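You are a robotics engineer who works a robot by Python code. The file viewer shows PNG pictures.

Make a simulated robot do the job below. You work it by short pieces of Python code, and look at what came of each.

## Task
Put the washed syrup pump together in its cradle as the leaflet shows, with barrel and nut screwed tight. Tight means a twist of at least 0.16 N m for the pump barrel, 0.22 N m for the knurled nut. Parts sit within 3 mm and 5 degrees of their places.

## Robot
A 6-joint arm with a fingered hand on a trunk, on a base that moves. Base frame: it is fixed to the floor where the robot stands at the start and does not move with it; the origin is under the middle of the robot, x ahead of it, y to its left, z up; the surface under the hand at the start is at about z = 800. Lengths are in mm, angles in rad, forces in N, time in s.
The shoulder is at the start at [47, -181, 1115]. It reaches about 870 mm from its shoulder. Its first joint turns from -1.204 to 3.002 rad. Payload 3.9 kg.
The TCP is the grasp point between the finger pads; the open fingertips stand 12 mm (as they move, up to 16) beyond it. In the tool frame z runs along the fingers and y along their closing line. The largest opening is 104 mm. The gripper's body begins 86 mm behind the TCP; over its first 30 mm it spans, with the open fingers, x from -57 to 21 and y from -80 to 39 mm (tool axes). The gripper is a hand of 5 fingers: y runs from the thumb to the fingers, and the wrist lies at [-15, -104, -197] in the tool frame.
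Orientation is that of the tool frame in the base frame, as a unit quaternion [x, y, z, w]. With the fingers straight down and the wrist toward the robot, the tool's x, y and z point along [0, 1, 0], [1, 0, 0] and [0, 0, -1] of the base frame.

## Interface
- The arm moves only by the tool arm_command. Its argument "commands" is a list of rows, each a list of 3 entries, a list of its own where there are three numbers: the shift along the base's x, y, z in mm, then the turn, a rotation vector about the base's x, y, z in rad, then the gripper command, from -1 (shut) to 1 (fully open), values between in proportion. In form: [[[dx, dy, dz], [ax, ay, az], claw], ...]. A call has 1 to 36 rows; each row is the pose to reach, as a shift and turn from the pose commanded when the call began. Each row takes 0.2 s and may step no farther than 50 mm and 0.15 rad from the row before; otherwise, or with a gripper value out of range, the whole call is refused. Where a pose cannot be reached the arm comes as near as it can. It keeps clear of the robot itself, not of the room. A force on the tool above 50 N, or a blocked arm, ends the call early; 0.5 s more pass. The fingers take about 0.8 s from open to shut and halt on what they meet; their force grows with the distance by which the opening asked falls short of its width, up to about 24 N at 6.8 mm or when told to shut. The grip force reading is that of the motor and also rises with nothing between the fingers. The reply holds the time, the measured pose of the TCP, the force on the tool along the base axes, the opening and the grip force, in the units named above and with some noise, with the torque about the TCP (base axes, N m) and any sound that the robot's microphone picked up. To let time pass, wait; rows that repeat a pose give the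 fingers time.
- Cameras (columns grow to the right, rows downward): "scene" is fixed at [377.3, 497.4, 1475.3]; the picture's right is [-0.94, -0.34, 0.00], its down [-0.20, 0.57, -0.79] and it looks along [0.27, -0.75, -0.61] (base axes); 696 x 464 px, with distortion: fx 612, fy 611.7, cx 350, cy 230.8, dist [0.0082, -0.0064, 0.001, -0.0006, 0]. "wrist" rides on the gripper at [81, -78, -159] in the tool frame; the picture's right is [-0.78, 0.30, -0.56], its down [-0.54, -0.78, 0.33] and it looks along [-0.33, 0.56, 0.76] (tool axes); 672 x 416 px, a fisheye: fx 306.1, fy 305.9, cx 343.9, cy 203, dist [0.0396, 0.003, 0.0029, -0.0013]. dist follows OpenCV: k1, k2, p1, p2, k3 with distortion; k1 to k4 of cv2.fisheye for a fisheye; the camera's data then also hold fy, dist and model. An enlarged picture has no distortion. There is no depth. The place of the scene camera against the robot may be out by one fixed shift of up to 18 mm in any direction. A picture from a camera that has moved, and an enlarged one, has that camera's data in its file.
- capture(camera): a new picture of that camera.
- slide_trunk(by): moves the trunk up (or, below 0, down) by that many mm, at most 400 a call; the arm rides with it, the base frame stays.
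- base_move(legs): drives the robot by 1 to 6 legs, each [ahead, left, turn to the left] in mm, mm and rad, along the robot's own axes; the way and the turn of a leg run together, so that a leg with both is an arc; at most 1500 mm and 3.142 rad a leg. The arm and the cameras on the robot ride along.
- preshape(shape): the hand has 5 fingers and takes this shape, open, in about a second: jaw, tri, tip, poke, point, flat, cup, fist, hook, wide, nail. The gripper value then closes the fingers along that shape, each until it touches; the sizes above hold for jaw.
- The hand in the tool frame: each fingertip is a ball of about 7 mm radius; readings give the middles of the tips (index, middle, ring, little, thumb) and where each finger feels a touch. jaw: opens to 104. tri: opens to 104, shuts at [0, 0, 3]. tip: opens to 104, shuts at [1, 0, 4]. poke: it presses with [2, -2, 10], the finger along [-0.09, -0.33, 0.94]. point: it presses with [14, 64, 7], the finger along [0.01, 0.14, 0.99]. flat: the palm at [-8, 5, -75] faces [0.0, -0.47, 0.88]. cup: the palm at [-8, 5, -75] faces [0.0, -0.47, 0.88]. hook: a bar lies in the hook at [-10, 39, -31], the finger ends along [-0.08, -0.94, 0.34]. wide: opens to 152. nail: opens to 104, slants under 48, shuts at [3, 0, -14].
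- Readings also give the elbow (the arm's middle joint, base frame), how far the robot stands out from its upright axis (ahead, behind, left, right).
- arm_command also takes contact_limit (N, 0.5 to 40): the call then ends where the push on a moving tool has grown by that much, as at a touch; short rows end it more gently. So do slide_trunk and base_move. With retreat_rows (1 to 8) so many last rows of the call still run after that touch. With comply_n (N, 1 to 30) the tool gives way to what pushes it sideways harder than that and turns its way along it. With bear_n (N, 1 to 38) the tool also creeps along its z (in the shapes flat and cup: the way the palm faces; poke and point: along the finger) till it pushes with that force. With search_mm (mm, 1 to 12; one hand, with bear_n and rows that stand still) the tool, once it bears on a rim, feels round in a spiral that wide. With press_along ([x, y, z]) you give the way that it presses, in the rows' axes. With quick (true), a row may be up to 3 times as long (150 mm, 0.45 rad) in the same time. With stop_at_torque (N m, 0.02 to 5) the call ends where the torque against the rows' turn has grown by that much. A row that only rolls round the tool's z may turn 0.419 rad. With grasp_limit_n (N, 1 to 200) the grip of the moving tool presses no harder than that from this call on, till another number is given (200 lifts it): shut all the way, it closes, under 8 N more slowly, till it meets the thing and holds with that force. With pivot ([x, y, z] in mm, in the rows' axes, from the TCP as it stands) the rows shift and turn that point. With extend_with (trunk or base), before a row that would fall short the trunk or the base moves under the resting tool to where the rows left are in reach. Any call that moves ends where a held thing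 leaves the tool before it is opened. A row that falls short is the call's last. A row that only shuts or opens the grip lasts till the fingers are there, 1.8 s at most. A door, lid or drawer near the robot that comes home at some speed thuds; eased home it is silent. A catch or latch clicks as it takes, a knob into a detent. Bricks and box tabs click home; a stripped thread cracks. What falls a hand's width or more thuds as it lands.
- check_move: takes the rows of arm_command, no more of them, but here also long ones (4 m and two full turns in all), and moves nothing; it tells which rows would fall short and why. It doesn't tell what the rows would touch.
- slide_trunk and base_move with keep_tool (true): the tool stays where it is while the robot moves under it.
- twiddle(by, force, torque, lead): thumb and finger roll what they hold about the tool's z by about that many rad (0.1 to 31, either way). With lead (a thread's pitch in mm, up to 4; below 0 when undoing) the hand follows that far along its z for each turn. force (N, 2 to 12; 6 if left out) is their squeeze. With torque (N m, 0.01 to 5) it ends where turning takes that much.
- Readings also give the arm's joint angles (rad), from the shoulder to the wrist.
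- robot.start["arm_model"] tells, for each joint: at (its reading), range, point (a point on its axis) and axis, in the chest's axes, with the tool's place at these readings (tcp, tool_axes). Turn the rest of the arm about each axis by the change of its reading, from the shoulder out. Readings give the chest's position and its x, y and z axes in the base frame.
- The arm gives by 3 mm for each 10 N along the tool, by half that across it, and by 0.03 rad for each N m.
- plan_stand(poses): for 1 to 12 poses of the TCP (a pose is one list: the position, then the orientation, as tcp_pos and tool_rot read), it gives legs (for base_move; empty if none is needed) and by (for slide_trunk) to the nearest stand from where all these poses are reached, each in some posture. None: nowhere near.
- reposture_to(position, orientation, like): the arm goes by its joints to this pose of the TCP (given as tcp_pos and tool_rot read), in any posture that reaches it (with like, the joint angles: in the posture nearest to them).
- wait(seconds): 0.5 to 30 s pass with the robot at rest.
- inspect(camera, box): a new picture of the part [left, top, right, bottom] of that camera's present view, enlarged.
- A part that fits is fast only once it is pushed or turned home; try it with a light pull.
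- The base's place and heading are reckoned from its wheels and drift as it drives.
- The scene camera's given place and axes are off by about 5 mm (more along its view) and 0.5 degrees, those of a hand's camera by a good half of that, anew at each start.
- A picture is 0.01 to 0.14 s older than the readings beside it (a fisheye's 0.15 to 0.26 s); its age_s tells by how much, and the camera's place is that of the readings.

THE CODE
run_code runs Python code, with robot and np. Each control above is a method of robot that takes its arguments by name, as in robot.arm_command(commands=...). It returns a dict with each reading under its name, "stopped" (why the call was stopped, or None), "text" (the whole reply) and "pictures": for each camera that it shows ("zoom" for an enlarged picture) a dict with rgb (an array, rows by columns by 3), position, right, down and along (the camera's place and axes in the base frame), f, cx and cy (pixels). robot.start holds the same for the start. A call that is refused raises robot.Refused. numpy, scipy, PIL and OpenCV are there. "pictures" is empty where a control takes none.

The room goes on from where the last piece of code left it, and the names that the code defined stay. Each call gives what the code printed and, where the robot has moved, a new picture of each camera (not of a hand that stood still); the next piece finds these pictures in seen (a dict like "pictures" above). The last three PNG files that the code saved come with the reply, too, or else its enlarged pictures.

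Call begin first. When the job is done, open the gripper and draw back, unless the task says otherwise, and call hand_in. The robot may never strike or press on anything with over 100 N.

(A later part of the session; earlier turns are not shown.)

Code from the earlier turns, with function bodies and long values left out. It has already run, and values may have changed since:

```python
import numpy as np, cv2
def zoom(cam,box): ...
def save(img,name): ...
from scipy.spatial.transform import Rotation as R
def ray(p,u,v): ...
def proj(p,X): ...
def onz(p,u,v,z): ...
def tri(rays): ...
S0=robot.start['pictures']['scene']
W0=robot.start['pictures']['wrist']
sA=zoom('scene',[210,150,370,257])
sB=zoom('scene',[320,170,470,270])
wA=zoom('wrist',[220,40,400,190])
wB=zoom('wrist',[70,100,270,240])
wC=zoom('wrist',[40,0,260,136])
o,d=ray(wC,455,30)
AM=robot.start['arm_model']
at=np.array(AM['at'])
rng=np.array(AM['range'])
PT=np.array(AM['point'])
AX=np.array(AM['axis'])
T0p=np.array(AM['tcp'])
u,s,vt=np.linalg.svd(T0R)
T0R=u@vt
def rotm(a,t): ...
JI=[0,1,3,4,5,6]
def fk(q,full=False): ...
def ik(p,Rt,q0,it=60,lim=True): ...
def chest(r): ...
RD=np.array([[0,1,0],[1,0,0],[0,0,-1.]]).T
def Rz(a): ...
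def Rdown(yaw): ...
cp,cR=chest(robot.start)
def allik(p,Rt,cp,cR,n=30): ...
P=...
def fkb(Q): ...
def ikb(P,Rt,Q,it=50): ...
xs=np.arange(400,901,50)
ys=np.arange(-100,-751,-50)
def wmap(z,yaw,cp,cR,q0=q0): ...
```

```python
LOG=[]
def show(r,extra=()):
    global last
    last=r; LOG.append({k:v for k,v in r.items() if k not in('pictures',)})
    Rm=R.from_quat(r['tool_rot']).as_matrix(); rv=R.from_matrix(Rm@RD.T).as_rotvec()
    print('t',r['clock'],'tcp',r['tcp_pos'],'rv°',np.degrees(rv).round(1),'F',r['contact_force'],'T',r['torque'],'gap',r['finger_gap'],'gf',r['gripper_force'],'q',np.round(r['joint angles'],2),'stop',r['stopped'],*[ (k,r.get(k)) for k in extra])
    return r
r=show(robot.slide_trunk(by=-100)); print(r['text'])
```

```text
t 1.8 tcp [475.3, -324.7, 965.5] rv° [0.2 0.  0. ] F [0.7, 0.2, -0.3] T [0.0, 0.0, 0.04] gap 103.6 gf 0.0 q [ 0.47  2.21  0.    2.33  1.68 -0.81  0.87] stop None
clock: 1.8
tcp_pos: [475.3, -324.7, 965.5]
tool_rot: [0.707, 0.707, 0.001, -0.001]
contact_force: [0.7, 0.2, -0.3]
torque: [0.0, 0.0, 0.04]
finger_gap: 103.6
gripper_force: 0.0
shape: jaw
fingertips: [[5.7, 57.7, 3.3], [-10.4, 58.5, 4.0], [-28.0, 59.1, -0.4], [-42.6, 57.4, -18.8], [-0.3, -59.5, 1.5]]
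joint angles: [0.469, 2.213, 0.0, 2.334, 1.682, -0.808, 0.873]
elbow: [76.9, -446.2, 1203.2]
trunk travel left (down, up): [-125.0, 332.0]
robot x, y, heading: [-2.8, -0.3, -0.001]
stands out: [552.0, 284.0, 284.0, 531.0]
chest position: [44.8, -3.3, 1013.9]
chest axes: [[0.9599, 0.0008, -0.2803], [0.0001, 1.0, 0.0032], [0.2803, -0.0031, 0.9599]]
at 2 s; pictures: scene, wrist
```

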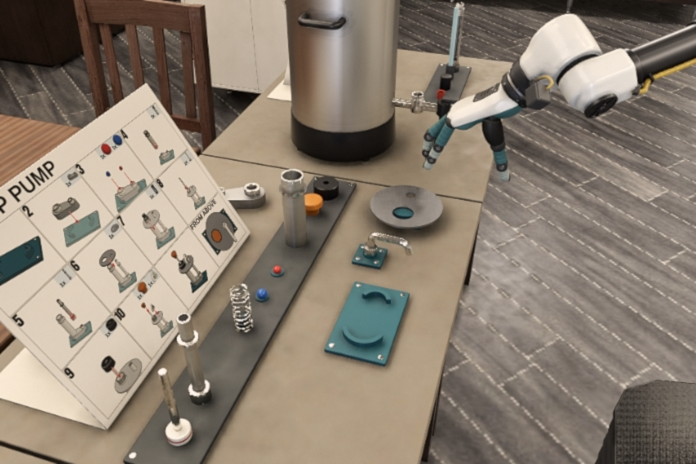

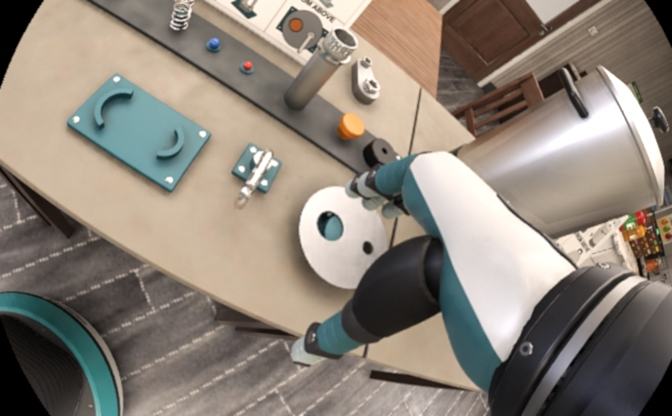

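```python
def chestmodel(by,bx=0,byy=0,hd=0):
    b=min(by,101); pit=0.143-0.00141*b
    p=np.array([11.7-0.358*b,-3.5,1119.9+1.06*b+(by-b)])
    return Rz(hd)@p+[bx,byy,0], Rz(hd)@R.from_rotvec([0,pit,0]).as_matrix()
seeds={'A':[0.1,2.3,0,2.0,1.7,-0.6,0.9],'B':[0.09,2.2,0,1.7,-1.0,0.7,2.5],'B2':[0.09,2.2,0,1.7,-1.1,0.7,-2.7],'C':[0.7,0.6,0,1.6,1.0,-1.6,-0.5],'D':[0.7,0.6,0,1.4,-2,1.6,2.3],'E':[-0.5,2.2,0,1.5,0.3,0.6,1.2],'F':[0.7,1.4,0,1.6,1.5,-1.4,0.2],'G':[0.7,1.4,0,1.4,-1.6,1.4,2.5]}
xs=np.arange(400,901,50); ys=np.arange(100,-651,-50)
def fam(z,yaw,by,sd):
    cp,cR=chestmodel(by); Q,e=wmap(z,yaw,cp,cR,np.array(seeds[sd]))
    el=(fkb(Q.reshape(-1,7))[3][:,2]@cR.T+cp).reshape(len(ys),len(xs),3)
    return Q,e,el
for by in (100,0,-100,-225):
 for z in (830,1000):
  maps=[fam(z,yaw,by,'F') for yaw in (-60,-30,0,30,60,90)]
  print('by',by,'z',z,'yaw -60,-30,0,30,60,90; x 400..900; digit= (elbow z-800)/50')
  for i,y in enumerate(ys):
    print('%5d'%y,'|'.join(''.join(('%d'%np.clip((el[i,j,2]-800)//50,0,9)) if e[i,j]<3e-3 else '.' for j in range(len(xs))) for Q,e,el in maps))
```

```text
596.......|.656.......|.66........|77.........|...........|...........
by 0 z 830 yaw -60,-30,0,30,60,90; x 400..900; digit= (elbow z-800)/50
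  100 ...........|...........|...........|...........|...........|...........
   50 ...........|...........|...........|...........|.....24....|....24.....
    0 ...........|...........|.......4...|......34...|....223....|....23.....
  -50 ...........|.......4...|......23...|....1224...|...1123....|....23.....
 -100 ......3....|......24...|....1123...|..001123...|...1123....|....23.....
 -150 .....23....|....1123...|..0.1123...|90001123...|..01123....|.....3.....
 -200 .....23....|..0.1123...|.90.1123...|80001124...|9001123....|1....4.....
 -250 ....123....|..0.1123...|00000123...|60001124...|2111124....|11...5.....
 -300 ....123....|.09.1123...|47001123...|.711123....|.21123.....|22.........
 -350 89..123....|58991123...|.2111124...|.521123....|.32223.....|32..4......
 -400 789.123....|.1881124...|..21123....|..22224....|.3223......|32.........
 -450 3889123....|..71123....|..72223....|..3223.....|.4334......|43.........
 -500 .288224....|..71223....|..3223.....|..333......|.333.......|3..........
 -550 .38823.....|..7223.....|..7234.....|.6334......|533........|...........
 -600 .48235.....|..3234.....|..333......|.434.......|44.........|...........
 -650 .3223......|..334......|.534.......|54.........|...........|...........
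by 0 z 1000 yaw -60,-30,0,30,60,90; x 400..900; digit= (elbow z-800)/50
  100 ...........|...........|...........|...........|......7....|.....7.....
   50 ...........|...........|...........|...........|.....45....|.....6.....
    0 ...........|...........|.......5...|......46...|.....45....|.....5.....
  -50 ...........|.......6...|......45...|....3345...|.....45....|...........
 -100 ......5....|......45...|....3345...|.....345...|.....45....|...........
 -150 ....345....|....3345...|....2345...|.....345...|.....45....|...........
 -200 ....334....|....2345...|.....345...|.....345...|2....45....|...........
 -250 ....334....|....2345...|..9..345...|.2...346...|43...46....|3..........
 -300 ....334....|.9..2345...|.99.2345...|.42.334....|733..4.....|4..........
 -350 ....334....|.99.2345...|..9.3345...|..33345....|.43..5.....|4..........
 -400 899.345....|.79.3346...|..83334....|..43346....|.43........|4..........
 -450 .99.345....|..82345....|..43345....|..4345.....|.44.5......|...........
 -500 .793346....|..83345....|..4344.....|..445......|.4.........|...........
 -550 .69345.....|..4345.....|..4445.....|.6446......|5..........|...........
 -600 .63346.....|..4446.....|..445......|.556.......|...........|...........
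 -650 .6445......|..445......|.645.......|55.........|...........|...........
by -100 z 830 yaw -60,-30,0,30,60,90; x 400..900; digit= (elbow z-800)/50
  100 ...........|...........|...........|...........|...........|...........
   50 ...........|...........|...........|...........|......13...|.....13....
    0 ...........|...........|........3..|......12...|.....013...|......3....
  -50 ...........|...........|.......12..|.....0113..|.....012...|......3....
 -100 .......3...|......113..|.....0012..|.....0013..|......12...|......3....
 -150 .....012...|.....0012..|....00012..|.8...0013..|......12...|......3....
 -200 ....0012...|....00012..|....00012..|.....0013..|.0...013...|0.....3....
 -250 ....0012...|....00012..|...800012..|.1000001...|.100.01....|10.........
 -300 ....0012...|..8.00012..|..6700012..|..000012...|.300012....|31.........
 -350 .88.0012...|..6800013..|..4700013..|..300012...|..10113....|.1.........
 -400 .6780012...|..570001...|...00012...|...1012....|..2112.....|.2.........
 -450 ..670013...|...60012...|...10012...|...1112....|..2113.....|.2.........
 -500 ..57012....|...00013...|...1112....|...112.....|..222......|4..........
 -550 ..50012....|...1012....|...2113....|..312......|.32........|...........
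 -600 ..4012.....|...112.....|...213.....|..22.......|.2.........|...........
 -650 ..5113.....|...113.....|..323......|.32........|...........|...........
by -100 z 1000 yaw -60,-30,0,30,60,90; x 400..900; digit= (elbow z-800)/50
  100 ...........|...........|...........|...........|......5....|.....5.....
   50 ...........|...........|...........|.......5...|......4....|...........
    0 ...........|...........|.......4...|......34...|......4....|...........
  -50 ...........|.......4...|......34...|......34...|......4....|...........
 -100 ......4....|......34...|......33...|......34...|......4....|...........
 -150 ......3....|......34...|......336..|......34...|...........|...........
 -200 ......35...|......34...|......33...|......34...|2..........|...........
 -250 ......35...|......34...|......33...|2.....34...|2.....4....|...........
 -300 ......35...|......34...|68....34...|.2....35...|32....6....|...........
 -350 ......35...|689...34...|.68...34...|.7....4....|42.........|...........
 -400 79...34....|.68..234...|..7..235...|.42...5....|.3...5.....|...........
 -450 579..34....|.37..33....|..7..34....|..2..4.....|...........|...........
 -500 .68.235....|..6.234....|..6.335....|.4.........|4..........|...........
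 -550 .57.34.....|..6.34.....|..3334.....|.6..5......|...........|...........
 -600 .57335.....|..2335.....|..334......|...........|...........|...........
 -650 .5334......|.4334......|.635.......|...........|...........|...........
by -225 z 830 yaw -60,-30,0,30,60,90; x 400..900; digit= (elbow z-800)/50
  100 ...........|...........|...........|...........|.......1...|......1....
   50 ...........|...........|...........|........2..|......01...|...........
    0 ...........|...........|........1..|.......01..|.......1...|...........
  -50 ...........|........1..|.......00..|.......01..|.......0...|...........
 -100 .......1...|.......01..|......000..|.......01..|.......0...|...........
 -150 .......0...|......000..|.......002.|.......01..|.......0...|...........
 -200 .......02..|.......00..|.......002.|.......01..|.0.....1...|0..........
 -250 .......01..|.......00..|.......00..|.0.....01..|.00....1...|0..........
 -300 .......02..|.......00..|..56...00..|..5....02..|.10....2...|1..........
 -350 .6....002..|..56..001..|..25..001..|..16...0...|..0........|...........
 -400 .46...00...|..35..001..|...4..002..|...5..01...|..0...2....|...........
 -450 ..46..01...|...4..003..|...30001...|...4..1....|..0........|...........
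 -500 ..35.001...|...3.001...|...30002...|...0.02....|...........|2..........
 -550 ..24.00....|...3000....|...3001....|..20.2.....|.3.........|...........
 -600 ..14001....|...3001....|...401.....|..4.2......|2..........|...........
 -650 ..2401.....|...301.....|..201......|.3.........|3..........|...........
by -225 z 1000 yaw -60,-30,0,30,60,90; x 400..900; digit= (elbow z-800)/50
  100 ...........|...........|...........|...........|...........|...........
   50 ...........|...........|...........|......3....|......4....|...........
    0 ...........|...........|.......4...|......2....|......3....|...........
  -50 ...........|...........|.......3...|.......4...|...........|...........
 -100 ...........|.......3...|.......3...|.......3...|...........|...........
 -150 ...........|.......3...|.......3...|.......3...|...........|...........
 -200 ...........|.......3...|.......3...|.......4...|...........|...........
 -250 ...........|.......3...|.......3...|...........|...........|...........
 -300 ...........|.......3...|.......3...|...........|...........|...........
 -350 ......3....|......24...|5..........|56....4....|...........|...........
 -400 ......3....|56....3....|566...3....|56.........|...........|...........
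 -450 66...24....|456...3....|4566..4....|456........|5..........|...........
 -500 566..3.....|4566.3.....|4566.3.....|456........|5..........|...........
 -550 456634.....|355634.....|455.3......|5..........|...........|...........
 -600 45663......|34563......|4554.......|5..........|...........|...........
 -650 4555.......|4554.......|55.........|...........|...........|...........
at 2 s; pictures: none, as the robot has not moved
```

```python
xs=np.arange(500,851,50); ys=np.arange(150,-501,-50)
for by in (60,140,230):
 for z in (820,980,1120):
  maps=[fam(z,yaw,by,'C') for yaw in (-30,0,20,40,60,90)]
  print('by',by,'z',z,'yaw -30,0,20,40,60,90; x 500..850; digit=q6 margin*10')
  for i,y in enumerate(ys):
    print('%4d'%y,'|'.join(''.join(('%d'%np.clip((2.007-abs(Q[i,j,5]))*10,0,9)) if e[i,j]<3e-3 and Q[i,j,1]<1.7 else '.' for j in range(len(xs))) for Q,e,el in maps))
```

```text
500..850; digit=q6 margin*10
 150 ........|........|........|........|........|........
 100 ........|........|........|........|........|..5.....
  50 ........|........|........|....9...|..57....|.24.....
   0 ........|....9...|...89...|..579...|.346....|013.....
 -50 ....8...|...89...|..679...|.4568...|2345....|012.....
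-100 ...78...|..679...|45578...|33468...|1235....|.02.....
-150 .6678...|556789..|44568...|33457...|2235....|.02.....
-200 55678...|456789..|44568...|33457...|2234....|001.....
-250 45678...|45678...|45568...|44458...|3335....|002.....
-300 45678...|55678...|55568...|5456....|3335....|00......
-350 45679...|66679...|66679...|5556....|433.....|00......
-400 55689...|76789...|7667....|655.....|434.....|0.......
-450 66789...|8778....|8778....|655.....|33......|0.......
-500 7789....|9889....|877.....|65......|3.......|........
by 60 z 980 yaw -30,0,20,40,60,90; x 500..850; digit=q6 margin*10
 150 ........|........|........|........|........|........
 100 ........|........|........|........|........|........
  50 ........|........|........|....6...|...3....|..0.....
   0 ........|.....9..|....6...|...35...|..135...|..03....
 -50 ........|....58..|...358..|.0134...|..024...|...2....
-100 ...457..|..2357..|.02347..|.0124...|..024...|...1....
-150 ..2357..|012357..|.01347..|.0124...|..014...|...1....
-200 112347..|.02347..|.01347..|.0124...|..014...|........
-250 012357..|.02357..|001347..|00124...|0001....|........
-300 012357..|012357..|11234...|21124...|1002....|........
-350 012359..|22235...|32235...|3223....|1012....|........
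-400 11246...|43346...|43346...|3223....|101.....|........
-450 22347...|53457...|5334....|322.....|10......|........
-500 33459...|6445....|5446....|323.....|01......|........
by 60 z 1120 yaw -30,0,20,40,60,90; x 500..850; digit=q6 margin*10
 150 ........|........|........|........|........|........
 100 ........|........|........|........|........|..0.....
  50 ........|........|........|....5...|...2....|........
   0 ........|........|....4...|..014...|...1....|........
 -50 ....3...|...23...|..013...|...13...|...0....|........
-100 ...13...|..0136..|...13...|...03...|...0....|........
-150 ..013...|...136..|...13...|...02...|...0....|........
-200 ..0137..|...136..|...02...|...02...|...0....|........
-250 ..0137..|...136..|...13...|...03...|...0....|........
-300 ..013...|...13...|...13...|...1....|...0....|........
-350 ..014...|..014...|..014...|...1....|........|........
-400 ..024...|..024...|0002....|0.02....|........|........
-450 ..136...|0013....|1013....|0.0.....|........|........
-500 0024....|1124....|102.....|.0......|........|........
by 140 z 820 yaw -30,0,20,40,60,90; x 500..850; digit=q6 margin*10
 150 ........|........|........|........|........|........
 100 ........|........|........|........|........|.6......
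  50 ........|........|........|...9....|.68.....|35......
   0 ........|...9....|..99....|.789....|567.....|24......
 -50 ...9....|..99....|.899....|6679....|456.....|23......
-100 ..89....|88999...|7789....|5679....|456.....|23......
-150 8889....|78999...|6789....|5678....|456.....|23......
-200 7889....|78899...|6789....|5678....|456.....|12......
-250 7789....|78899...|7789....|6678....|456.....|23......
-300 7789....|7899....|7789....|667.....|456.....|23......
-350 7899....|8899....|8889....|667.....|55......|2.......
-400 8899....|8999....|888.....|778.....|55......|3.......
-450 8999....|999.....|889.....|77......|4.......|........
-500 999.....|999.....|88......|6.......|........|........
by 140 z 980 yaw -30,0,20,40,60,90; x 500..850; digit=q6 margin*10
 150 ........|........|........|........|........|........
 100 ........|........|........|........|........|..4.....
  50 ........|........|........|....9...|..45....|.13.....
   0 ........|....8...|...68...|..458...|.235....|.02.....
 -50 ....7...|...68...|..467...|.2357...|0124....|.01.....
-100 ...57...|..567...|23457...|12346...|0124....|..1.....
-150 .4457...|334579..|22457...|12346...|0123....|..0.....
-200 33457...|234579..|22356...|12346...|1123....|..0.....
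-250 23457...|23457...|23457...|22347...|1123....|..1.....
-300 23457...|33457...|33457...|3334....|2224....|........
-350 23468...|44568...|44458...|4335....|222.....|........
-400 34568...|55568...|5556....|4446....|223.....|.1......
-450 44579...|6567....|6557....|444.....|22......|........
-500 5568....|7668....|656.....|44......|2.......|........
by 140 z 1120 yaw -30,0,20,40,60,90; x 500..850; digit=q6 margin*10
 150 ........|........|........|........|........|........
 100 ........|........|........|........|........|..2.....
  50 ........|........|........|....6...|...3....|..1.....
   0 ........|........|....5...|..135...|..12....|..0.....
 -50 ....5...|...35...|..135...|..124...|..02....|........
-100 ...34...|..2358..|.0124...|..024...|..01....|........
-150 .1234...|.01347..|..124...|..024...|..01....|........
-200 00134...|.01247..|..124...|..024...|..01....|........
-250 .0134...|.01248..|.0124...|.0024...|..01....|........
-300 .0135...|.0134...|00124...|0012....|..02....|........
-350 .0135...|01235...|11135...|1112....|0.0.....|........
-400 .0236...|21236...|2223....|2113....|0.1.....|........
-450 01247...|3234....|3224....|212.....|.0......|........
-500 2235....|4335....|323.....|11......|........|........
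by 230 z 820 yaw -30,0,20,40,60,90; x 500..850; digit=q6 margin*10
 150 ........|........|........|........|........|........
 100 ........|........|........|........|........|7.......
  50 ........|........|........|..9.....|89......|6.......
   0 ........|..9.....|.99.....|999.....|78......|5.......
 -50 ..9.....|.99.....|999.....|899.....|789.....|5.......
-100 999.....|9999....|9999....|899.....|679.....|4.......
-150 999.....|9999....|9999....|889.....|67......|4.......
-200 9999....|9999....|999.....|889.....|67......|4.......
-250 9999....|9999....|999.....|889.....|67......|4.......
-300 999.....|999.....|999.....|88......|67......|5.......
-350 999.....|999.....|999.....|89......|6.......|........
-400 999.....|999.....|99......|8.......|6.......|........
-450 999.....|99......|99......|8.......|........|........
-500 99......|99......|9.......|........|........|........
by 230 z 980 yaw -30,0,20,40,60,90; x 500..850; digit=q6 margin*10
 150 ........|........|........|........|........|........
 100 ........|........|........|........|........|........
  50 ........|........|........|...8....|..68....|.35.....
   0 ........|....9...|...89...|..68....|.457....|124.....
 -50 ........|...89...|..789...|4467....|2346....|013.....
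-100 ..789...|.6789...|55679...|34579...|2346....|013.....
-150 .6779...|56789...|45679...|34569...|2346....|013.....
-200 56679...|55679...|45679...|4456....|2346....|013.....
-250 55679...|55679...|55679...|4456....|3346....|01......
-300 55689...|56689...|55679...|5556....|334.....|01......
-350 56789...|66789...|6667....|5557....|434.....|01......
-400 5678....|7778....|7678....|656.....|43......|0.......
-450 6789....|8789....|777.....|65......|34......|........
-500 7789....|888.....|878.....|55......|3.......|........
by 230 z 1120 yaw -30,0,20,40,60,90; x 500..850; digit=q6 margin*10
 150 ........|........|........|........|........|........
 100 ........|........|........|........|........|..3.....
  50 ........|........|........|....8...|...4....|.02.....
   0 ........|........|....7...|..347...|.124....|..1.....
 -50 ....6...|...56...|..346...|.1246...|.013....|..0.....
-100 ...46...|..3569..|12346...|01235...|.013....|..0.....
-150 .3346...|123469..|01245...|01235...|.012....|..0.....
-200 22346...|123469..|01245...|01235...|0012....|..0.....
-250 12346...|123469..|12245...|11235...|0012....|..0.....
-300 12346...|12346...|22346...|2223....|1113....|..0.....
-350 12356...|23356...|33346...|3234....|111.....|........
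-400 22457...|43457...|5445....|4335....|112.....|........
-450 33468...|5456....|5445....|433.....|11......|........
-500 4457....|6557....|545.....|33......|1.......|........
at 2 s; pictures: none, as the robot has not moved
```

```python
r=show(robot.slide_trunk(by=220),['chest position','chest axes','elbow','trunk travel left (down, up)'])
cp,cR=chest(r)
qa=np.array(r['joint angles'])
Pt=np.array([580,-250,1090.])
qb,e=ik(cR.T@(Pt-cp),cR.T@Rdown(0),np.array(seeds['C'])); print(qb,e)
for s in np.linspace(0,1,11):
    P,Rm,axs,pts=fk(qa+(qb-qa)*s,True); print((cp+cR@P).round(),(cp+cR@pts[2]).round(),(cp+cR@pts[4]).round(),(cR@Rm)[:,2])
```

```text
t 5.1 tcp [476.3, -325.5, 1185.0] rv° [0.2 0.  0. ] F [-0.6, 0.1, 0.3] T [0.02, 0.0, 0.02] gap 103.6 gf 0.1 q [-0.08  2.51  0.    2.15  1.82 -0.46  0.83] stop None ('chest position', [-20.2, -4.8, 1240.6]) ('chest axes', [[0.9994, 0.0001, -0.0356], [0.0, 1.0, 0.0033], [0.0356, -0.0033, 0.9994]]) ('elbow', [79.3, -378.0, 1501.5]) ('trunk travel left (down, up)', [-345.0, 112.0])
[ 0.89  0.07  0.    1.72  0.07 -1.93  0.01] 0.0
[ 475. -322. 1187.] [  79. -379. 1501.] [ 370. -337. 1384.] [ 0.  0. -1.]
[ 480. -371. 1205.] [  53. -438. 1450.] [ 359. -382. 1392.] [ 0.09 -0.03 -1.  ]
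[ 485. -417. 1211.] [  37. -481. 1385.] [ 348. -421. 1388.] [ 0.17 -0.07 -0.98]
[ 491. -457. 1204.] [  36. -507. 1311.] [ 342. -453. 1371.] [ 0.24 -0.1  -0.97]
[ 499. -486. 1187.] [  51. -513. 1235.] [ 344. -473. 1347.] [ 0.28 -0.13 -0.95]
[ 512. -499. 1160.] [  80. -500. 1164.] [ 354. -478. 1318.] [ 0.29 -0.14 -0.95]
[ 529. -491. 1131.] [ 120. -468. 1104.] [ 374. -468. 1291.] [ 0.27 -0.13 -0.95]
[ 548. -460. 1103.] [ 167. -419. 1061.] [ 401. -440. 1270.] [ 0.23 -0.11 -0.97]
[ 567. -407. 1084.] [ 215. -357. 1037.] [ 430. -396. 1261.] [ 0.17 -0.07 -0.98]
[ 580. -336. 1079.] [ 257. -283. 1032.] [ 457. -336. 1266.] [ 0.09 -0.03 -1.  ]
[ 580. -250. 1090.] [ 288. -204. 1047.] [ 476. -265. 1287.] [-0.  0. -1.]
at 5 s; pictures: scene, wrist
```

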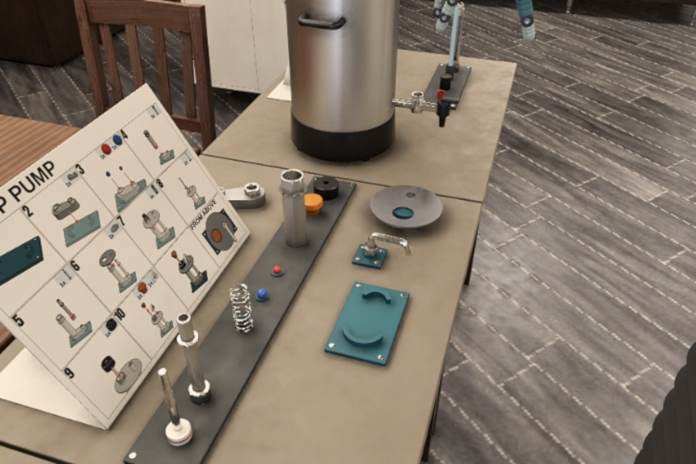

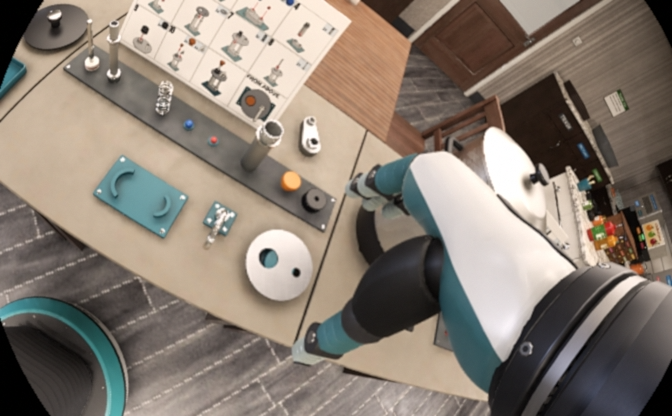

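```python
Pt=np.array([600,-260,1080.])
qb,e=ik(cR.T@(Pt-cp),cR.T@Rdown(0),np.array(seeds['C'])); print(qb,e)
try:
    r=show(robot.reposture_to(position=Pt.tolist(),orientation=R.from_matrix(Rdown(0)).as_quat().tolist(),like=qb.tolist()),['chest position','chest axes','elbow','trunk travel left (down, up)','stands out'])
except robot.Refused as ex: print(ex)
```

```text
[ 0.91  0.09  0.    1.63  0.09 -1.86  0.  ] 0.0
t 11.5 tcp [599.2, -260.2, 1078.9] rv° [ 0.3 -0.3 -0.2] F [-0.6, 0.0, -0.2] T [0.01, -0.02, 0.0] gap 103.4 gf 0.1 q [ 0.9   0.09  0.    1.65  0.09 -1.86  0.01] stop None ('chest position', [-18.7, -3.6, 1244.9]) ('chest axes', [[0.9994, 0.0001, -0.0347], [0.0, 1.0, 0.0022], [0.0347, -0.0022, 0.9994]]) ('elbow', [288.7, -214.9, 1052.3]) ('trunk travel left (down, up)', [-345.0, 112.0]) ('stands out', [676.0, 284.0, 284.0, 323.0])
at 12 s; pictures: scene, wrist
```

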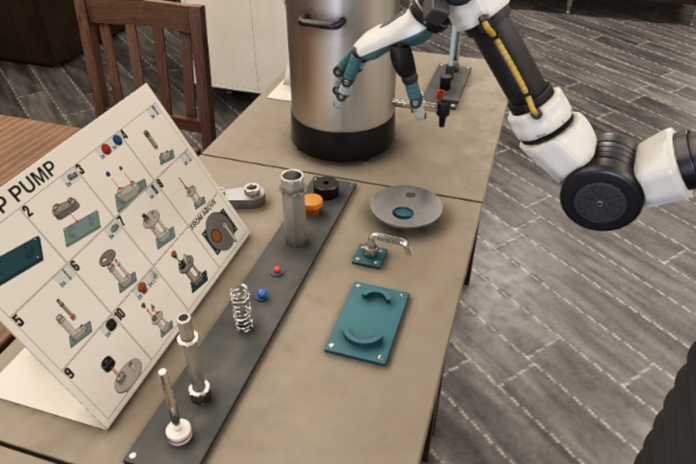

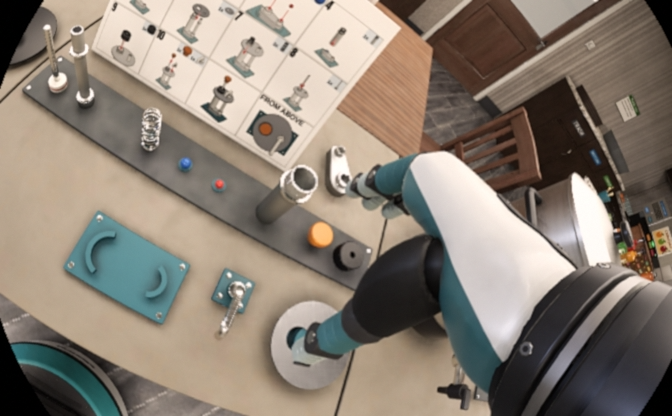

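```python
CMD={'p':np.array([600,-260,1080.]),'R':Rdown(0),'g':1.0}
def meas(r=None):
    r=r or last
    return np.array(r['tcp_pos']),R.from_quat(r['tool_rot']).as_matrix()
def resync(r=None):
    CMD['p'],CMD['R']=meas(r)
def mkrows(way,step=40,astep=0.12):
    # way: list of (p,R,g) absolute
    rows=[]; p0,R0,g0=CMD['p'],CMD['R'],CMD['g']; pa,Ra=p0,R0
    for p,Rm,g in way:
        p=np.array(p,float); rv=R.from_matrix(Rm@Ra.T).as_rotvec()
        n=max(1,int(np.ceil(max(np.linalg.norm(p-pa)/step,np.linalg.norm(rv)/astep)-1e-9)))
        for i in range(1,n+1):
            s=i/n; Ri=R.from_rotvec(rv*s).as_matrix()@Ra
            rows.append([(pa+(p-pa)*s-p0).round(3).tolist(),R.from_matrix(Ri@R0.T).as_rotvec().round(5).tolist(),float(g)])
        pa,Ra=p,Rm
    return rows
def go(p=None,Rm=None,g=None,step=40,astep=0.12,hold=1,check=True,quiet=False,**kw):
    p=CMD['p'] if p is None else np.array(p,float); Rm=CMD['R'] if Rm is None else Rm; g=CMD['g'] if g is None else g
    rows=mkrows([(p,Rm,g)],step,astep)
    if len(rows)+hold>36:
        s=30/len(rows); rv=R.from_matrix(Rm@CMD['R'].T).as_rotvec()
        r=go(CMD['p']+(p-CMD['p'])*s,R.from_rotvec(rv*s).as_matrix()@CMD['R'],g,step,astep,0,check,quiet,**kw)
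        if r['stopped']: return r
        return go(p,Rm,g,step,astep,hold,check,quiet,**kw)
    rows+= [rows[-1]]*hold
    if check:
        t=robot.check_move(commands=rows)['text']
        if 'would fall short' in t: raise RuntimeError(t)
    r=robot.arm_command(commands=rows,**kw)
    CMD['g']=g
    if r['stopped'] or 'bear_n' in kw or 'comply_n' in kw: resync(r)
    else: CMD['p'],CMD['R']=p,Rm
    if quiet:
        globals()['last']=r; LOG.append({k:v for k,v in r.items() if k!='pictures'})
        if r['stopped']: print('STOP',r['stopped'])
    else: show(r)
    return r
def rel(d,**kw): return go(CMD['p']+np.array(d,float),**kw)
r=go([563,-200,960],Rdown(0)); print(r['text'])
print(robot.check_move(commands=[[[0,0,-10],[0,0,0],1]])['text'])
p=robot.capture(camera='wrist'); print(p['text'], p.keys())
```

```text
t 12.9 tcp [563.3, -199.3, 959.9] rv° [0.2 0.  0. ] F [0.2, -0.2, 0.3] T [0.02, 0.03, 0.0] gap 103.4 gf 0.1 q [ 0.58 -0.1   0.    1.77 -0.1  -1.67 -0.02] stop None
clock: 12.9
tcp_pos: [563.3, -199.3, 959.9]
tool_rot: [0.707, 0.707, 0.001, -0.001]
contact_force: [0.2, -0.2, 0.3]
torque: [0.02, 0.03, 0.0]
finger_gap: 103.4
gripper_force: 0.1
shape: jaw
fingertips: [[5.7, 57.7, 3.3], [-10.4, 58.5, 4.0], [-28.0, 59.1, -0.4], [-42.6, 57.4, -18.8], [-0.3, -59.5, 1.5]]
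joint angles: [0.576, -0.103, 0.0, 1.77, -0.103, -1.667, -0.017]
elbow: [215.6, -147.1, 978.2]
joints allow a turn about the tool's z of: [0.524, -1.396]
trunk travel left (down, up): [-345.0, 112.0]
robot x, y, heading: [-2.7, -0.3, -0.001]
stands out: [639.0, 284.0, 284.0, 284.0]
chest position: [-19.5, -3.6, 1245.3]
chest axes: [[0.9994, 0.0, -0.0342], [0.0, 1.0, 0.0018], [0.0342, -0.0018, 0.9994]]
every row is in reach
fingertips at the last pose, as now bent (base frame): [[621.0, -194.0, 947.0], [622.0, -211.0, 946.0], [622.0, -228.0, 950.0], [620.0, -243.0, 969.0], [504.0, -200.0, 948.0]]
taken dict_keys(['stopped', 'text', 'taken', 'pictures'])
at 13 s; pictures: scene, wrist
```

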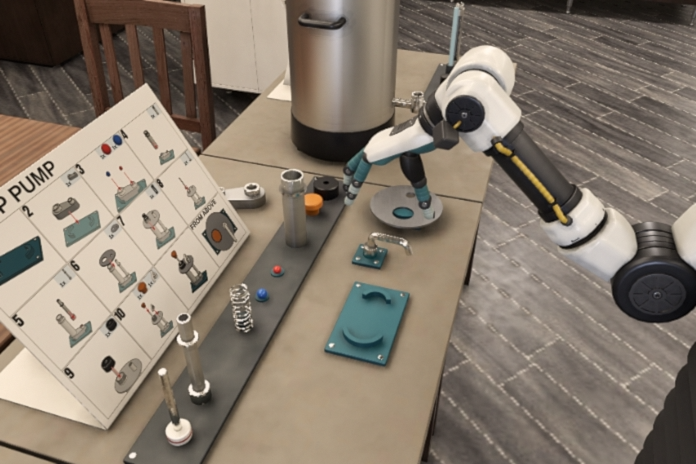

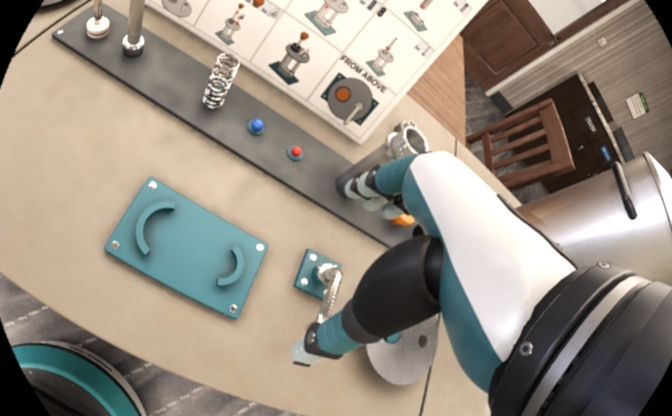

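```python
import glob,os
def cap(cam='wrist'): return robot.capture(camera=cam)['pictures'][cam]
def zoomat(pic,X,h=40,cam='wrist'):
    u,v=proj(pic,X)[0]; H,W=pic['rgb'].shape[:2]
    if not(5<u<W-5 and 5<v<H-5): return None
    l=int(np.clip(u-h,0,W-2*h)); t=int(np.clip(v-h,0,H-2*h))
    return zoom(cam,[l,t,l+2*h,t+2*h])
LM={'c1':[601.3,-183.1,813.8],'c2':[529.4,-186,814],'c3':[524.7,-55.4,813.5],'c4':[596.6,-52.4,813],'red':[735.5,-167.2,818],'blue':[733.5,-107.4,819]}
LM={k:np.array(v) for k,v in LM.items()}
def detect(z,X,kind,rad=4.5,maxd=12):
    im=cv2.GaussianBlur(z['rgb'].astype(np.float32),(0,0),1.0); r_,g_,b_=im[...,0],im[...,1],im[...,2]
    uv=proj(z,X)[0]; dist=np.linalg.norm(np.array(X)-z['position']); sc=z['f']/((np.array(X)-z['position'])@z['along'])
    if kind=='red': m=(r_>1.35*g_)&(r_>1.35*b_)&(r_>70); rad=6
    elif kind=='blue': m=(b_>1.22*g_)&(b_>1.3*r_); rad=7.5
    else: m=r_>0.8*g_
    m=cv2.morphologyEx(m.astype(np.uint8),cv2.MORPH_CLOSE,np.ones((5,5),np.uint8))
    cs,_=cv2.findContours(m,cv2.RETR_CCOMP,cv2.CHAIN_APPROX_NONE); best=None
    for c in cs:
        hull=cv2.convexHull(c); a=cv2.contourArea(hull)
        if len(c)<10 or not(0.25<a/(np.pi*(rad*sc)**2)<2.2): continue
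        M=cv2.moments(hull); cc=np.array([M['m10']/M['m00'],M['m01']/M['m00']]); d=np.linalg.norm(cc-uv)/sc
        if d<maxd and (best is None or d<best[0]): best=(d,cc,hull,cv2.contourArea(c)/a)
    return best
def strip(p): return {k:v for k,v in p.items() if k!='rgb'}
def crop(img,c,h,out=160):
    M=np.array([[out/(2*h),0,-(c[0]-h)*out/(2*h)],[0,out/(2*h),-(c[1]-h)*out/(2*h)]]); return cv2.warpAffine(np.ascontiguousarray(img),M,(out,out),flags=cv2.INTER_AREA)
def observe(names=None,cam='wrist',maxd=12):
    pic=cap(cam); obs={}; tiles=[]
    for k in (names or LM):
        z=zoomat(pic,LM[k],45,cam); t=np.zeros((120,120,3),np.uint8)
        if z is not None:
            b=detect(z,LM[k],k,maxd=maxd); im=z['rgb'].copy()
            if b is not None:
                obs[k]=(strip(z),b[1]); cv2.drawContours(im,[b[2]],-1,(255,0,255),1); c=b[1]
            else: c=proj(z,LM[k])[0]
            sc=z['f']/((LM[k]-z['position'])@z['along']); t=crop(im,c,11*sc,120)
        tiles.append(t)
    return {'pic':pic,'obs':obs,'r':last,'cam':cam},np.hstack(tiles)
V=[]; v,t=observe(); V.append(v); vs,t2=observe(cam='scene',maxd=20); save(np.vstack([t,t2]),'m.png')
print(v['obs'].keys(),vs['obs'].keys())
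```

```text
dict_keys(['c1', 'c2', 'c3', 'c4', 'red', 'blue']) dict_keys(['c2', 'c3', 'c4', 'red', 'blue'])
at 13 s; pictures: m.png
```

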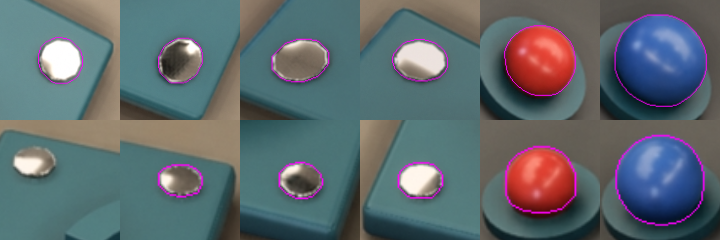

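```python
def Rt(yaw,tx=0,ty=0): return R.from_rotvec(np.radians([tx,ty,0])).as_matrix()@Rdown(yaw)
tiles=[]
for P,Rm in [([563,-130,900],Rt(0)),([580,-110,880],Rt(40)),([600,-60,900],Rt(65)),([620,-120,1000],Rt(40)),([620,-200,1000],Rt(-25)),([560,-170,890],Rt(-25)),([580,-180,920],Rt(10,0,-20)),([580,-130,920],Rt(20,20,0)),([620,-260,980],Rt(10,-10,10))]:
    try:
        r=go(P,Rm,hold=3)
    except RuntimeError as ex: print('skip',P,str(ex)[:100]); continue
    if r['stopped']: break
    v,t=observe(); V.append(v); tiles.append(t)
save(np.vstack(tiles),'m.png')
```

```text
skip [563, -130, 900] would fall short: row 2, 3, 4, 5, 6 (row 2: the arm would meet the robot's body; short by 5.0 mm and
t 14.7 tcp [579.8, -110.6, 879.6] rv° [ 0.   0.  39.7] F [0.4, -0.9, 0.7] T [0.01, 0.03, -0.01] gap 103.4 gf 0.1 q [ 0.58 -0.14  0.    1.52  0.26 -1.55 -0.59] stop None
t 16.2 tcp [598.9, -59.5, 900.9] rv° [ 0.1  0.1 65.2] F [-0.9, -0.8, 0.6] T [-0.01, 0.01, 0.05] gap 103.4 gf 0.0 q [ 0.78 -0.16  0.    1.26  0.43 -1.66 -0.93] stop None
t 17.9 tcp [621.0, -118.9, 1001.5] rv° [ 0.3  0.  39.8] F [0.7, -0.5, 0.0] T [0.02, 0.01, 0.01] gap 103.4 gf 0.0 q [ 0.87 -0.1   0.    1.44  0.3  -1.73 -0.5 ] stop None
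t 20.6 tcp [621.2, -198.2, 1000.4] rv° [  0.1   0.1 -25. ] F [-0.6, 0.0, 0.1] T [0.01, 0.03, 0.0] gap 103.4 gf 0.1 q [ 0.8  -0.19  0.    1.44 -0.44 -1.61  0.37] stop None
skip [560, -170, 890] would fall short: row 3, 4, 5, 6, 7 (row 3: the arm would meet the robot's body; short by 19.0 mm an
t 22.5 tcp [580.6, -178.6, 921.9] rv° [ -1.5 -19.9   9.8] F [0.3, 0.7, 0.3] T [0.01, 0.01, 0.0] gap 103.4 gf 0.2 q [ 0.34 -0.12  0.    1.85  0.01 -1.18 -0.22] stop None
t 24.4 tcp [580.7, -129.2, 921.1] rv° [19.9 -3.5 19.8] F [-0.4, -0.2, -0.5] T [0.01, 0.02, -0.02] gap 103.4 gf 0.1 q [ 0.53  0.02  0.    1.68  0.51 -1.49 -0.1 ] stop None
t 26.0 tcp [621.4, -260.4, 980.5] rv° [-9.  11.   9.8] F [-0.2, 0.6, 0.3] T [0.0, -0.02, 0.03] gap 103.4 gf 0.1 q [ 0.89  0.03  0.    1.3  -0.02 -1.7  -0.24] stop None
at 26 s; pictures: scene, wrist, m.png
```

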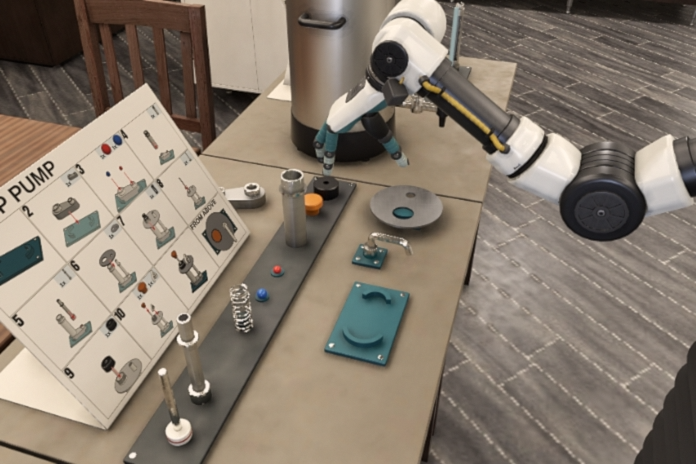

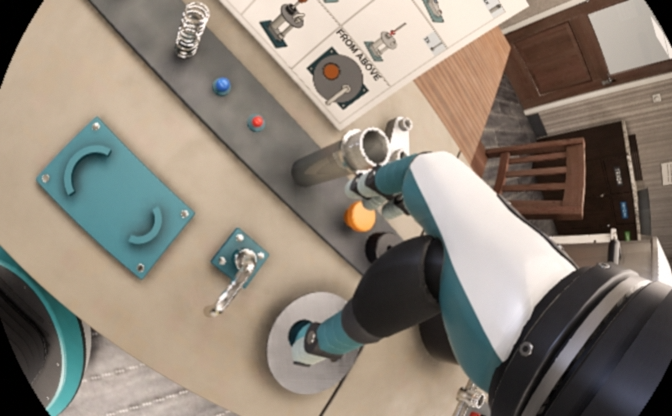

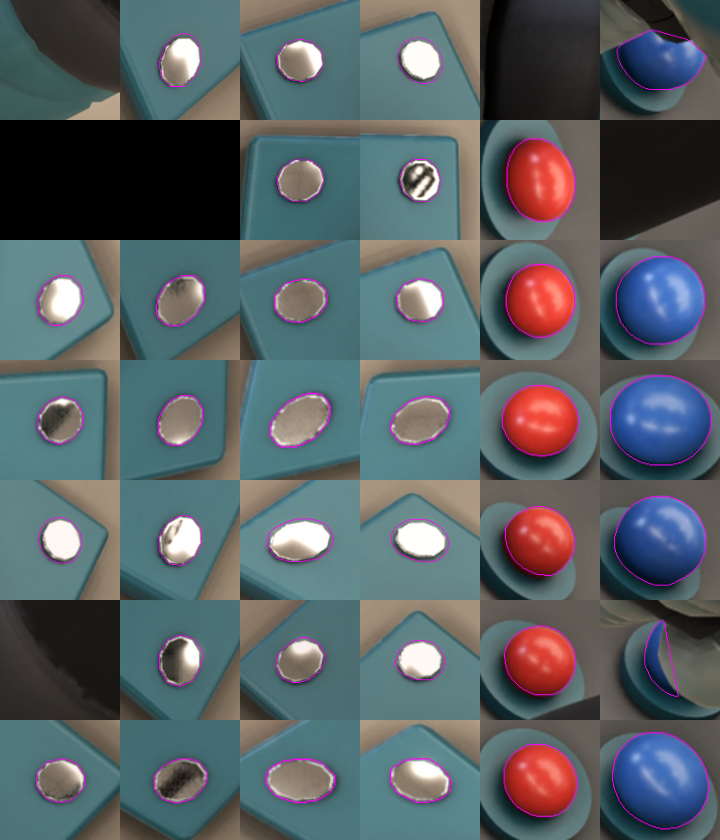

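```python
from scipy.optimize import least_squares
V[1]['obs'].pop('blue',None); V[6]['obs'].pop('blue',None)
def corr(p,d):
    C=np.stack([p['right'],p['down'],p['along']],1); q=dict(p)
    q['position']=p['position']+C@d[:3]; C2=C@R.from_rotvec(d[3:]).as_matrix()
    q['right'],q['down'],q['along']=C2[:,0],C2[:,1],C2[:,2]; return q
def bundle(V,names,prior=1):
    def res(x,det=False):
        out=[]; D=[]
        for i,v in enumerate(V):
            for k,(p,uv) in v['obs'].items():
                if k not in names: continue
                X=x[6+3*names.index(k):9+3*names.index(k)]; q=corr(p,x[:6]); o,d=ray(q,*uv)
                e=(X-o)-d*((X-o)@d); out+=list(e/0.4); D.append((i,k,e.round(2)))
        if det: return D
        return np.r_[out,x[:3]/3*prior,x[3:6]/0.006*prior]
    x0=np.r_[np.zeros(6),np.concatenate([LM[k] for k in names])]
    s=least_squares(res,x0,loss='soft_l1',x_scale=np.r_[1,1,1,.003,.003,.003,np.ones(3*len(names))])
    cov=np.linalg.inv(s.jac.T@s.jac)
    return s.x,res(s.x,True),np.sqrt(np.diag(cov))
names=list(LM); x,D,sd=bundle(V,names)
print(x[:3],np.degrees(x[3:6]),sd[:3],np.degrees(sd[3:6])); print(x[6:].reshape(-1,3),sd[6:].reshape(-1,3))
for d in D: print(*d)
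```

```text
[ 4.38 -2.2   3.75] [-0.13 -0.8   0.17] [0.74 0.83 0.62] [0.12 0.14 0.1 ]
[[ 600.09 -179.34  807.93]
 [ 528.75 -181.66  810.06]
 [ 523.75  -51.76  811.2 ]
 [ 595.12  -48.61  808.89]
 [ 732.84 -163.34  812.45]
 [ 731.01 -103.69  812.77]] [[0.5  0.46 1.27]
 [0.32 0.44 1.32]
 [0.38 0.44 1.54]
 [0.59 0.43 1.32]
 [0.76 0.59 1.11]
 [0.75 0.53 1.05]]
0 c1 [-0.43 -0.17 -0.12]
0 c2 [-0.26  0.02 -0.04]
0 c3 [-0.05 -0.04 -0.01]
0 c4 [-0.34 -0.23 -0.17]
0 red [-0.52 -0.33 -0.36]
0 blue [-0.57 -0.24 -0.46]
1 c2 [ 0.03 -0.28  0.11]
1 c3 [-0.23  0.4   0.03]
1 c4 [-0.09  0.93  0.14]
2 c3 [0.19 0.12 0.04]
2 c4 [0.37 0.49 0.23]
2 red [0.53 0.72 0.3 ]
3 c1 [-0.3   0.05 -0.08]
3 c2 [-0.02  0.3  -0.07]
3 c3 [ 0.05 -0.25 -0.04]
3 c4 [-0.04 -0.07 -0.02]
3 red [0.08 0.03 0.05]
3 blue [0.13 0.1  0.08]
4 c1 [ 0.95  0.43 -0.06]
4 c2 [ 0.96  0.54 -0.29]
4 c3 [ 1.2  -0.15 -0.24]
4 c4 [ 1.25 -0.21  0.  ]
4 red [0.27 0.4  0.04]
4 blue [0.36 0.18 0.15]
5 c1 [ 0.16 -0.69  0.3 ]
5 c2 [ 0.26 -0.38  0.2 ]
5 c3 [0.42 0.05 0.15]
5 c4 [ 0.39 -0.02  0.25]
5 red [ 0.15 -0.67  0.32]
5 blue [ 0.13 -0.52  0.13]
6 c2 [-1.2  -0.68 -0.09]
6 c3 [-0.73 -0.13 -0.15]
6 c4 [-0.5  -0.46 -0.35]
6 red [-0.55 -1.47 -0.38]
7 c1 [ 0.01  0.17 -0.  ]
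7 c2 [-0.01  0.29 -0.01]
7 c3 [-0.52  0.08  0.09]
7 c4 [-0.4   0.09 -0.01]
7 red [-0.12  0.57 -0.05]
7 blue [-0.2   0.36 -0.03]
at 26 s; pictures: none, as the robot has not moved
```

```python
ps=[];cs=[]
for i in range(6):
    r=robot.wait(seconds=0.5); p=cap(); ps.append(r['tcp_pos']); 
    Rm=R.from_quat(r['tool_rot']).as_matrix()
    print(r['tcp_pos'],r['tool_rot'],p['position'],np.round(p['along']*1000,1),np.round(p['right']*1000,1),Rm.T@(p['position']-r['tcp_pos']),r['contact_force'],r['joint angles'])
for i in range(3):
    p=cap(); print(p['position'],np.round(p['along']*1000,1))
for v in V:
    p=v['pic']; P,Rm=meas(v['r']); print(Rm.T@(p['position']-P), (Rm.T@np.stack([p['right'],p['down'],p['along']],1)*1000).round(0).T.ravel())
for l in LOG:
    cp,cR=chest(l); P,Rm=fk(l['joint angles']); Pm,Rmm=meas(l); print(cp+cR@P-Pm, np.degrees(R.from_matrix(cR@Rm@Rmm.T).as_rotvec()))
```

```text
[621.7, -260.6, 980.6] [0.639, 0.759, -0.122, -0.011] [ 557.2 -165.9 1138.4] [ 467.5 -370.4 -802.6] [ 525.3 -613.9  589.3] [  81.97  -79.39 -158.14] [0.3, 0.1, -0.1] [0.894, 0.028, 0.0, 1.304, -0.021, -1.702, -0.243]
[621.7, -260.6, 980.5] [0.639, 0.759, -0.122, -0.011] [ 557.2 -165.8 1138.3] [ 467.4 -370.4 -802.7] [ 525.3 -613.9  589.2] [  82.06  -79.38 -158.15] [0.2, 0.6, 0.1] [0.894, 0.028, 0.0, 1.304, -0.021, -1.702, -0.243]
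[621.7, -260.6, 980.5] [0.639, 0.759, -0.122, -0.011] [ 557.2 -165.8 1138.3] [ 467.4 -370.4 -802.7] [ 525.3 -613.9  589.2] [  82.06  -79.38 -158.15] [-0.3, 0.4, 0.1] [0.894, 0.028, 0.0, 1.304, -0.021, -1.702, -0.243]
[621.7, -260.5, 980.5] [0.639, 0.759, -0.122, -0.011] [ 557.2 -165.8 1138.3] [ 467.4 -370.4 -802.7] [ 525.3 -613.9  589.1] [  81.97  -79.39 -158.14] [0.6, 0.8, 0.8] [0.894, 0.028, 0.0, 1.304, -0.021, -1.702, -0.243]
[621.7, -260.5, 980.5] [0.639, 0.759, -0.122, -0.011] [ 557.2 -165.8 1138.3] [ 467.4 -370.3 -802.7] [ 525.3 -613.9  589.1] [  81.97  -79.39 -158.14] [0.0, 0.1, 0.0] [0.894, 0.028, 0.0, 1.304, -0.021, -1.702, -0.243]
[621.7, -260.5, 980.5] [0.639, 0.759, -0.122, -0.011] [ 557.2 -165.8 1138.3] [ 467.4 -370.4 -802.7] [ 525.3 -613.9  589.2] [  81.97  -79.39 -158.14] [-0.4, -0.5, 0.3] [0.894, 0.028, 0.0, 1.304, -0.021, -1.702, -0.243]
[ 557.2 -165.8 1138.3] [ 467.4 -370.4 -802.7]
[ 557.2 -165.8 1138.3] [ 467.4 -370.4 -802.7]
[ 557.2 -165.8 1138.3] [ 467.4 -370.4 -802.7]
[  81.85  -78.7  -159.07] [-776.  296. -557. -534. -778.  331. -335.  555.  762.]
[  82.79  -79.56 -159.4 ] [-777.  295. -556. -534. -777.  334. -333.  556.  761.]
[  81.91  -79.24 -158.71] [-777.  296. -556. -534. -778.  332. -334.  554.  762.]
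[  81.75  -78.71 -158.42] [-776.  298. -556. -535. -777.  331. -334.  555.  762.]
[  79.38  -80.03 -159.08] [-776.  297. -557. -536. -776.  332. -334.  556.  761.]
[  81.62  -79.29 -156.57] [-774.  299. -558. -537. -777.  329. -335.  554.  762.]
[  81.1   -79.41 -158.84] [-775.  298. -557. -537. -776.  332. -333.  556.  762.]
[  81.99  -79.62 -157.93] [-776.  296. -558. -535. -776.  333. -334.  557.  760.]
[-1.83  4.39  3.85] [-0.27 -0.01  0.04]
[-1.19  3.43  1.86] [-0.14 -0.09  0.04]
[-0.53  1.99  3.85] [-0.27  0.06  0.02]
[-1.68  1.71  3.56] [-0.13  0.04 -0.18]
[-2.68  1.58  3.13] [-0.08  0.15  0.03]
[-2.17  0.14  2.13] [-0.19  0.06 -0.04]
[-1.31  2.17  1.27] [-0.14 -0.14  0.06]
[-2.04  0.77  0.81] [-0.29 -0.    0.03]
[-1.79  2.69  1.4 ] [-0.27  0.04 -0.05]
[-3.17  1.81  2.15] [-0.19 -0.05  0.04]
[-1.54  3.13  1.62] [-0.19 -0.1   0.04]
at 29 s; pictures: scene, wrist
```

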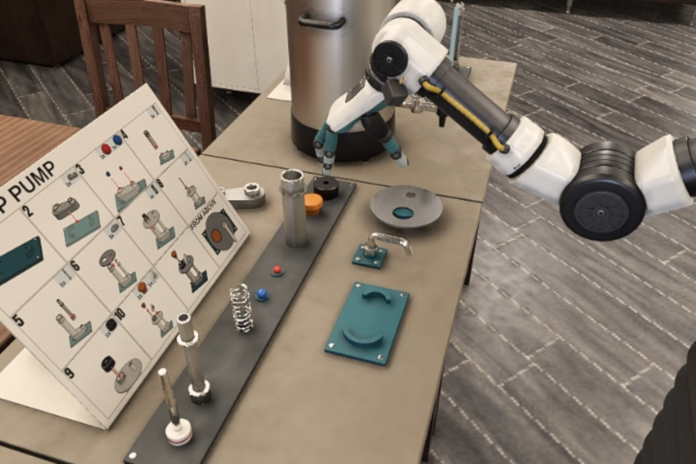

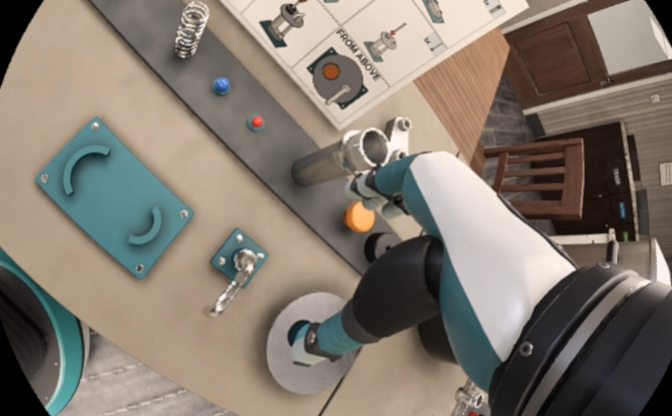

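```python
def settle(t=1.0,quiet=True):
    r=robot.wait(seconds=t)
    if quiet: globals()['last']=r; LOG.append({k:v for k,v in r.items() if k!='pictures'})
    else: show(r)
    return r
for i,k in enumerate(names): LM[k]=x[6+3*i:9+3*i]
V=[]; tiles=[]
settle(); v,t=observe(); V.append(v); tiles.append(t)
for P,Rm in [([600,-260,1060],Rt(0)),([563,-210,900],Rt(0)),([590,-130,860],Rt(25)),([580,-170,880],Rt(45)),([600,-90,900],Rt(65)),([620,-120,1000],Rt(40)),([620,-200,1000],Rt(-25)),([610,-200,890],Rt(-25)),([580,-190,920],Rt(10,0,-20)),([580,-170,920],Rt(20,20,0)),([600,-150,900],Rt(10,-15,12)),([690,-150,1040],Rt(10,0,10))]:
    try:
        r=go(P,Rm,hold=1,quiet=True)
    except RuntimeError as ex: print('skip',P,str(ex)[:100]); continue
    if r['stopped']: break
    settle(1.5); v,t=observe(); V.append(v); tiles.append(t)
    p=v['pic']; Pm,Rmm=meas(); print(Pm,Pm-P,Rmm.T@(p['position']-Pm))
T=np.vstack(tiles); save(cv2.resize(T,None,fx=0.7,fy=0.7),'m.png')
```

```text
[ 600.7 -260.2 1059.4] [ 0.7 -0.2 -0.6] [  80.09  -79.76 -159.13]
[ 564.  -211.5  899.4] [ 1.  -1.5 -0.6] [  82.08  -79.35 -157.82]
[ 589.8 -129.6  860. ] [-0.2  0.4  0. ] [  81.48  -78.96 -158.46]
[ 581.6 -169.3  880.7] [1.6 0.7 0.7] [  81.58  -79.39 -158.42]
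[601.1 -88.2 900.2] [1.1 1.8 0.2] [  83.74  -77.59 -158.01]
[ 619.1 -118.5  999.3] [-0.9  1.5 -0.7] [  80.66  -79.12 -159.89]
[ 620.  -199.6  999.7] [ 0.   0.4 -0.3] [  80.36  -79.44 -157.63]
[ 610.3 -197.9  889.9] [ 0.3  2.1 -0.1] [  78.93  -78.01 -158.34]
[ 581.  -188.3  920.7] [1.  1.7 0.7] [  80.63  -79.45 -159.16]
[ 580.  -170.3  920.6] [ 0.  -0.3  0.6] [  81.54  -78.99 -159.24]
[ 597.6 -149.1  901. ] [-2.4  0.9  1. ] [  80.2   -77.   -159.31]
[ 690.  -151.1 1040.8] [ 0.  -1.1  0.8] [  80.42  -77.49 -158.76]
at 67 s; pictures: scene, wrist, m.png
```

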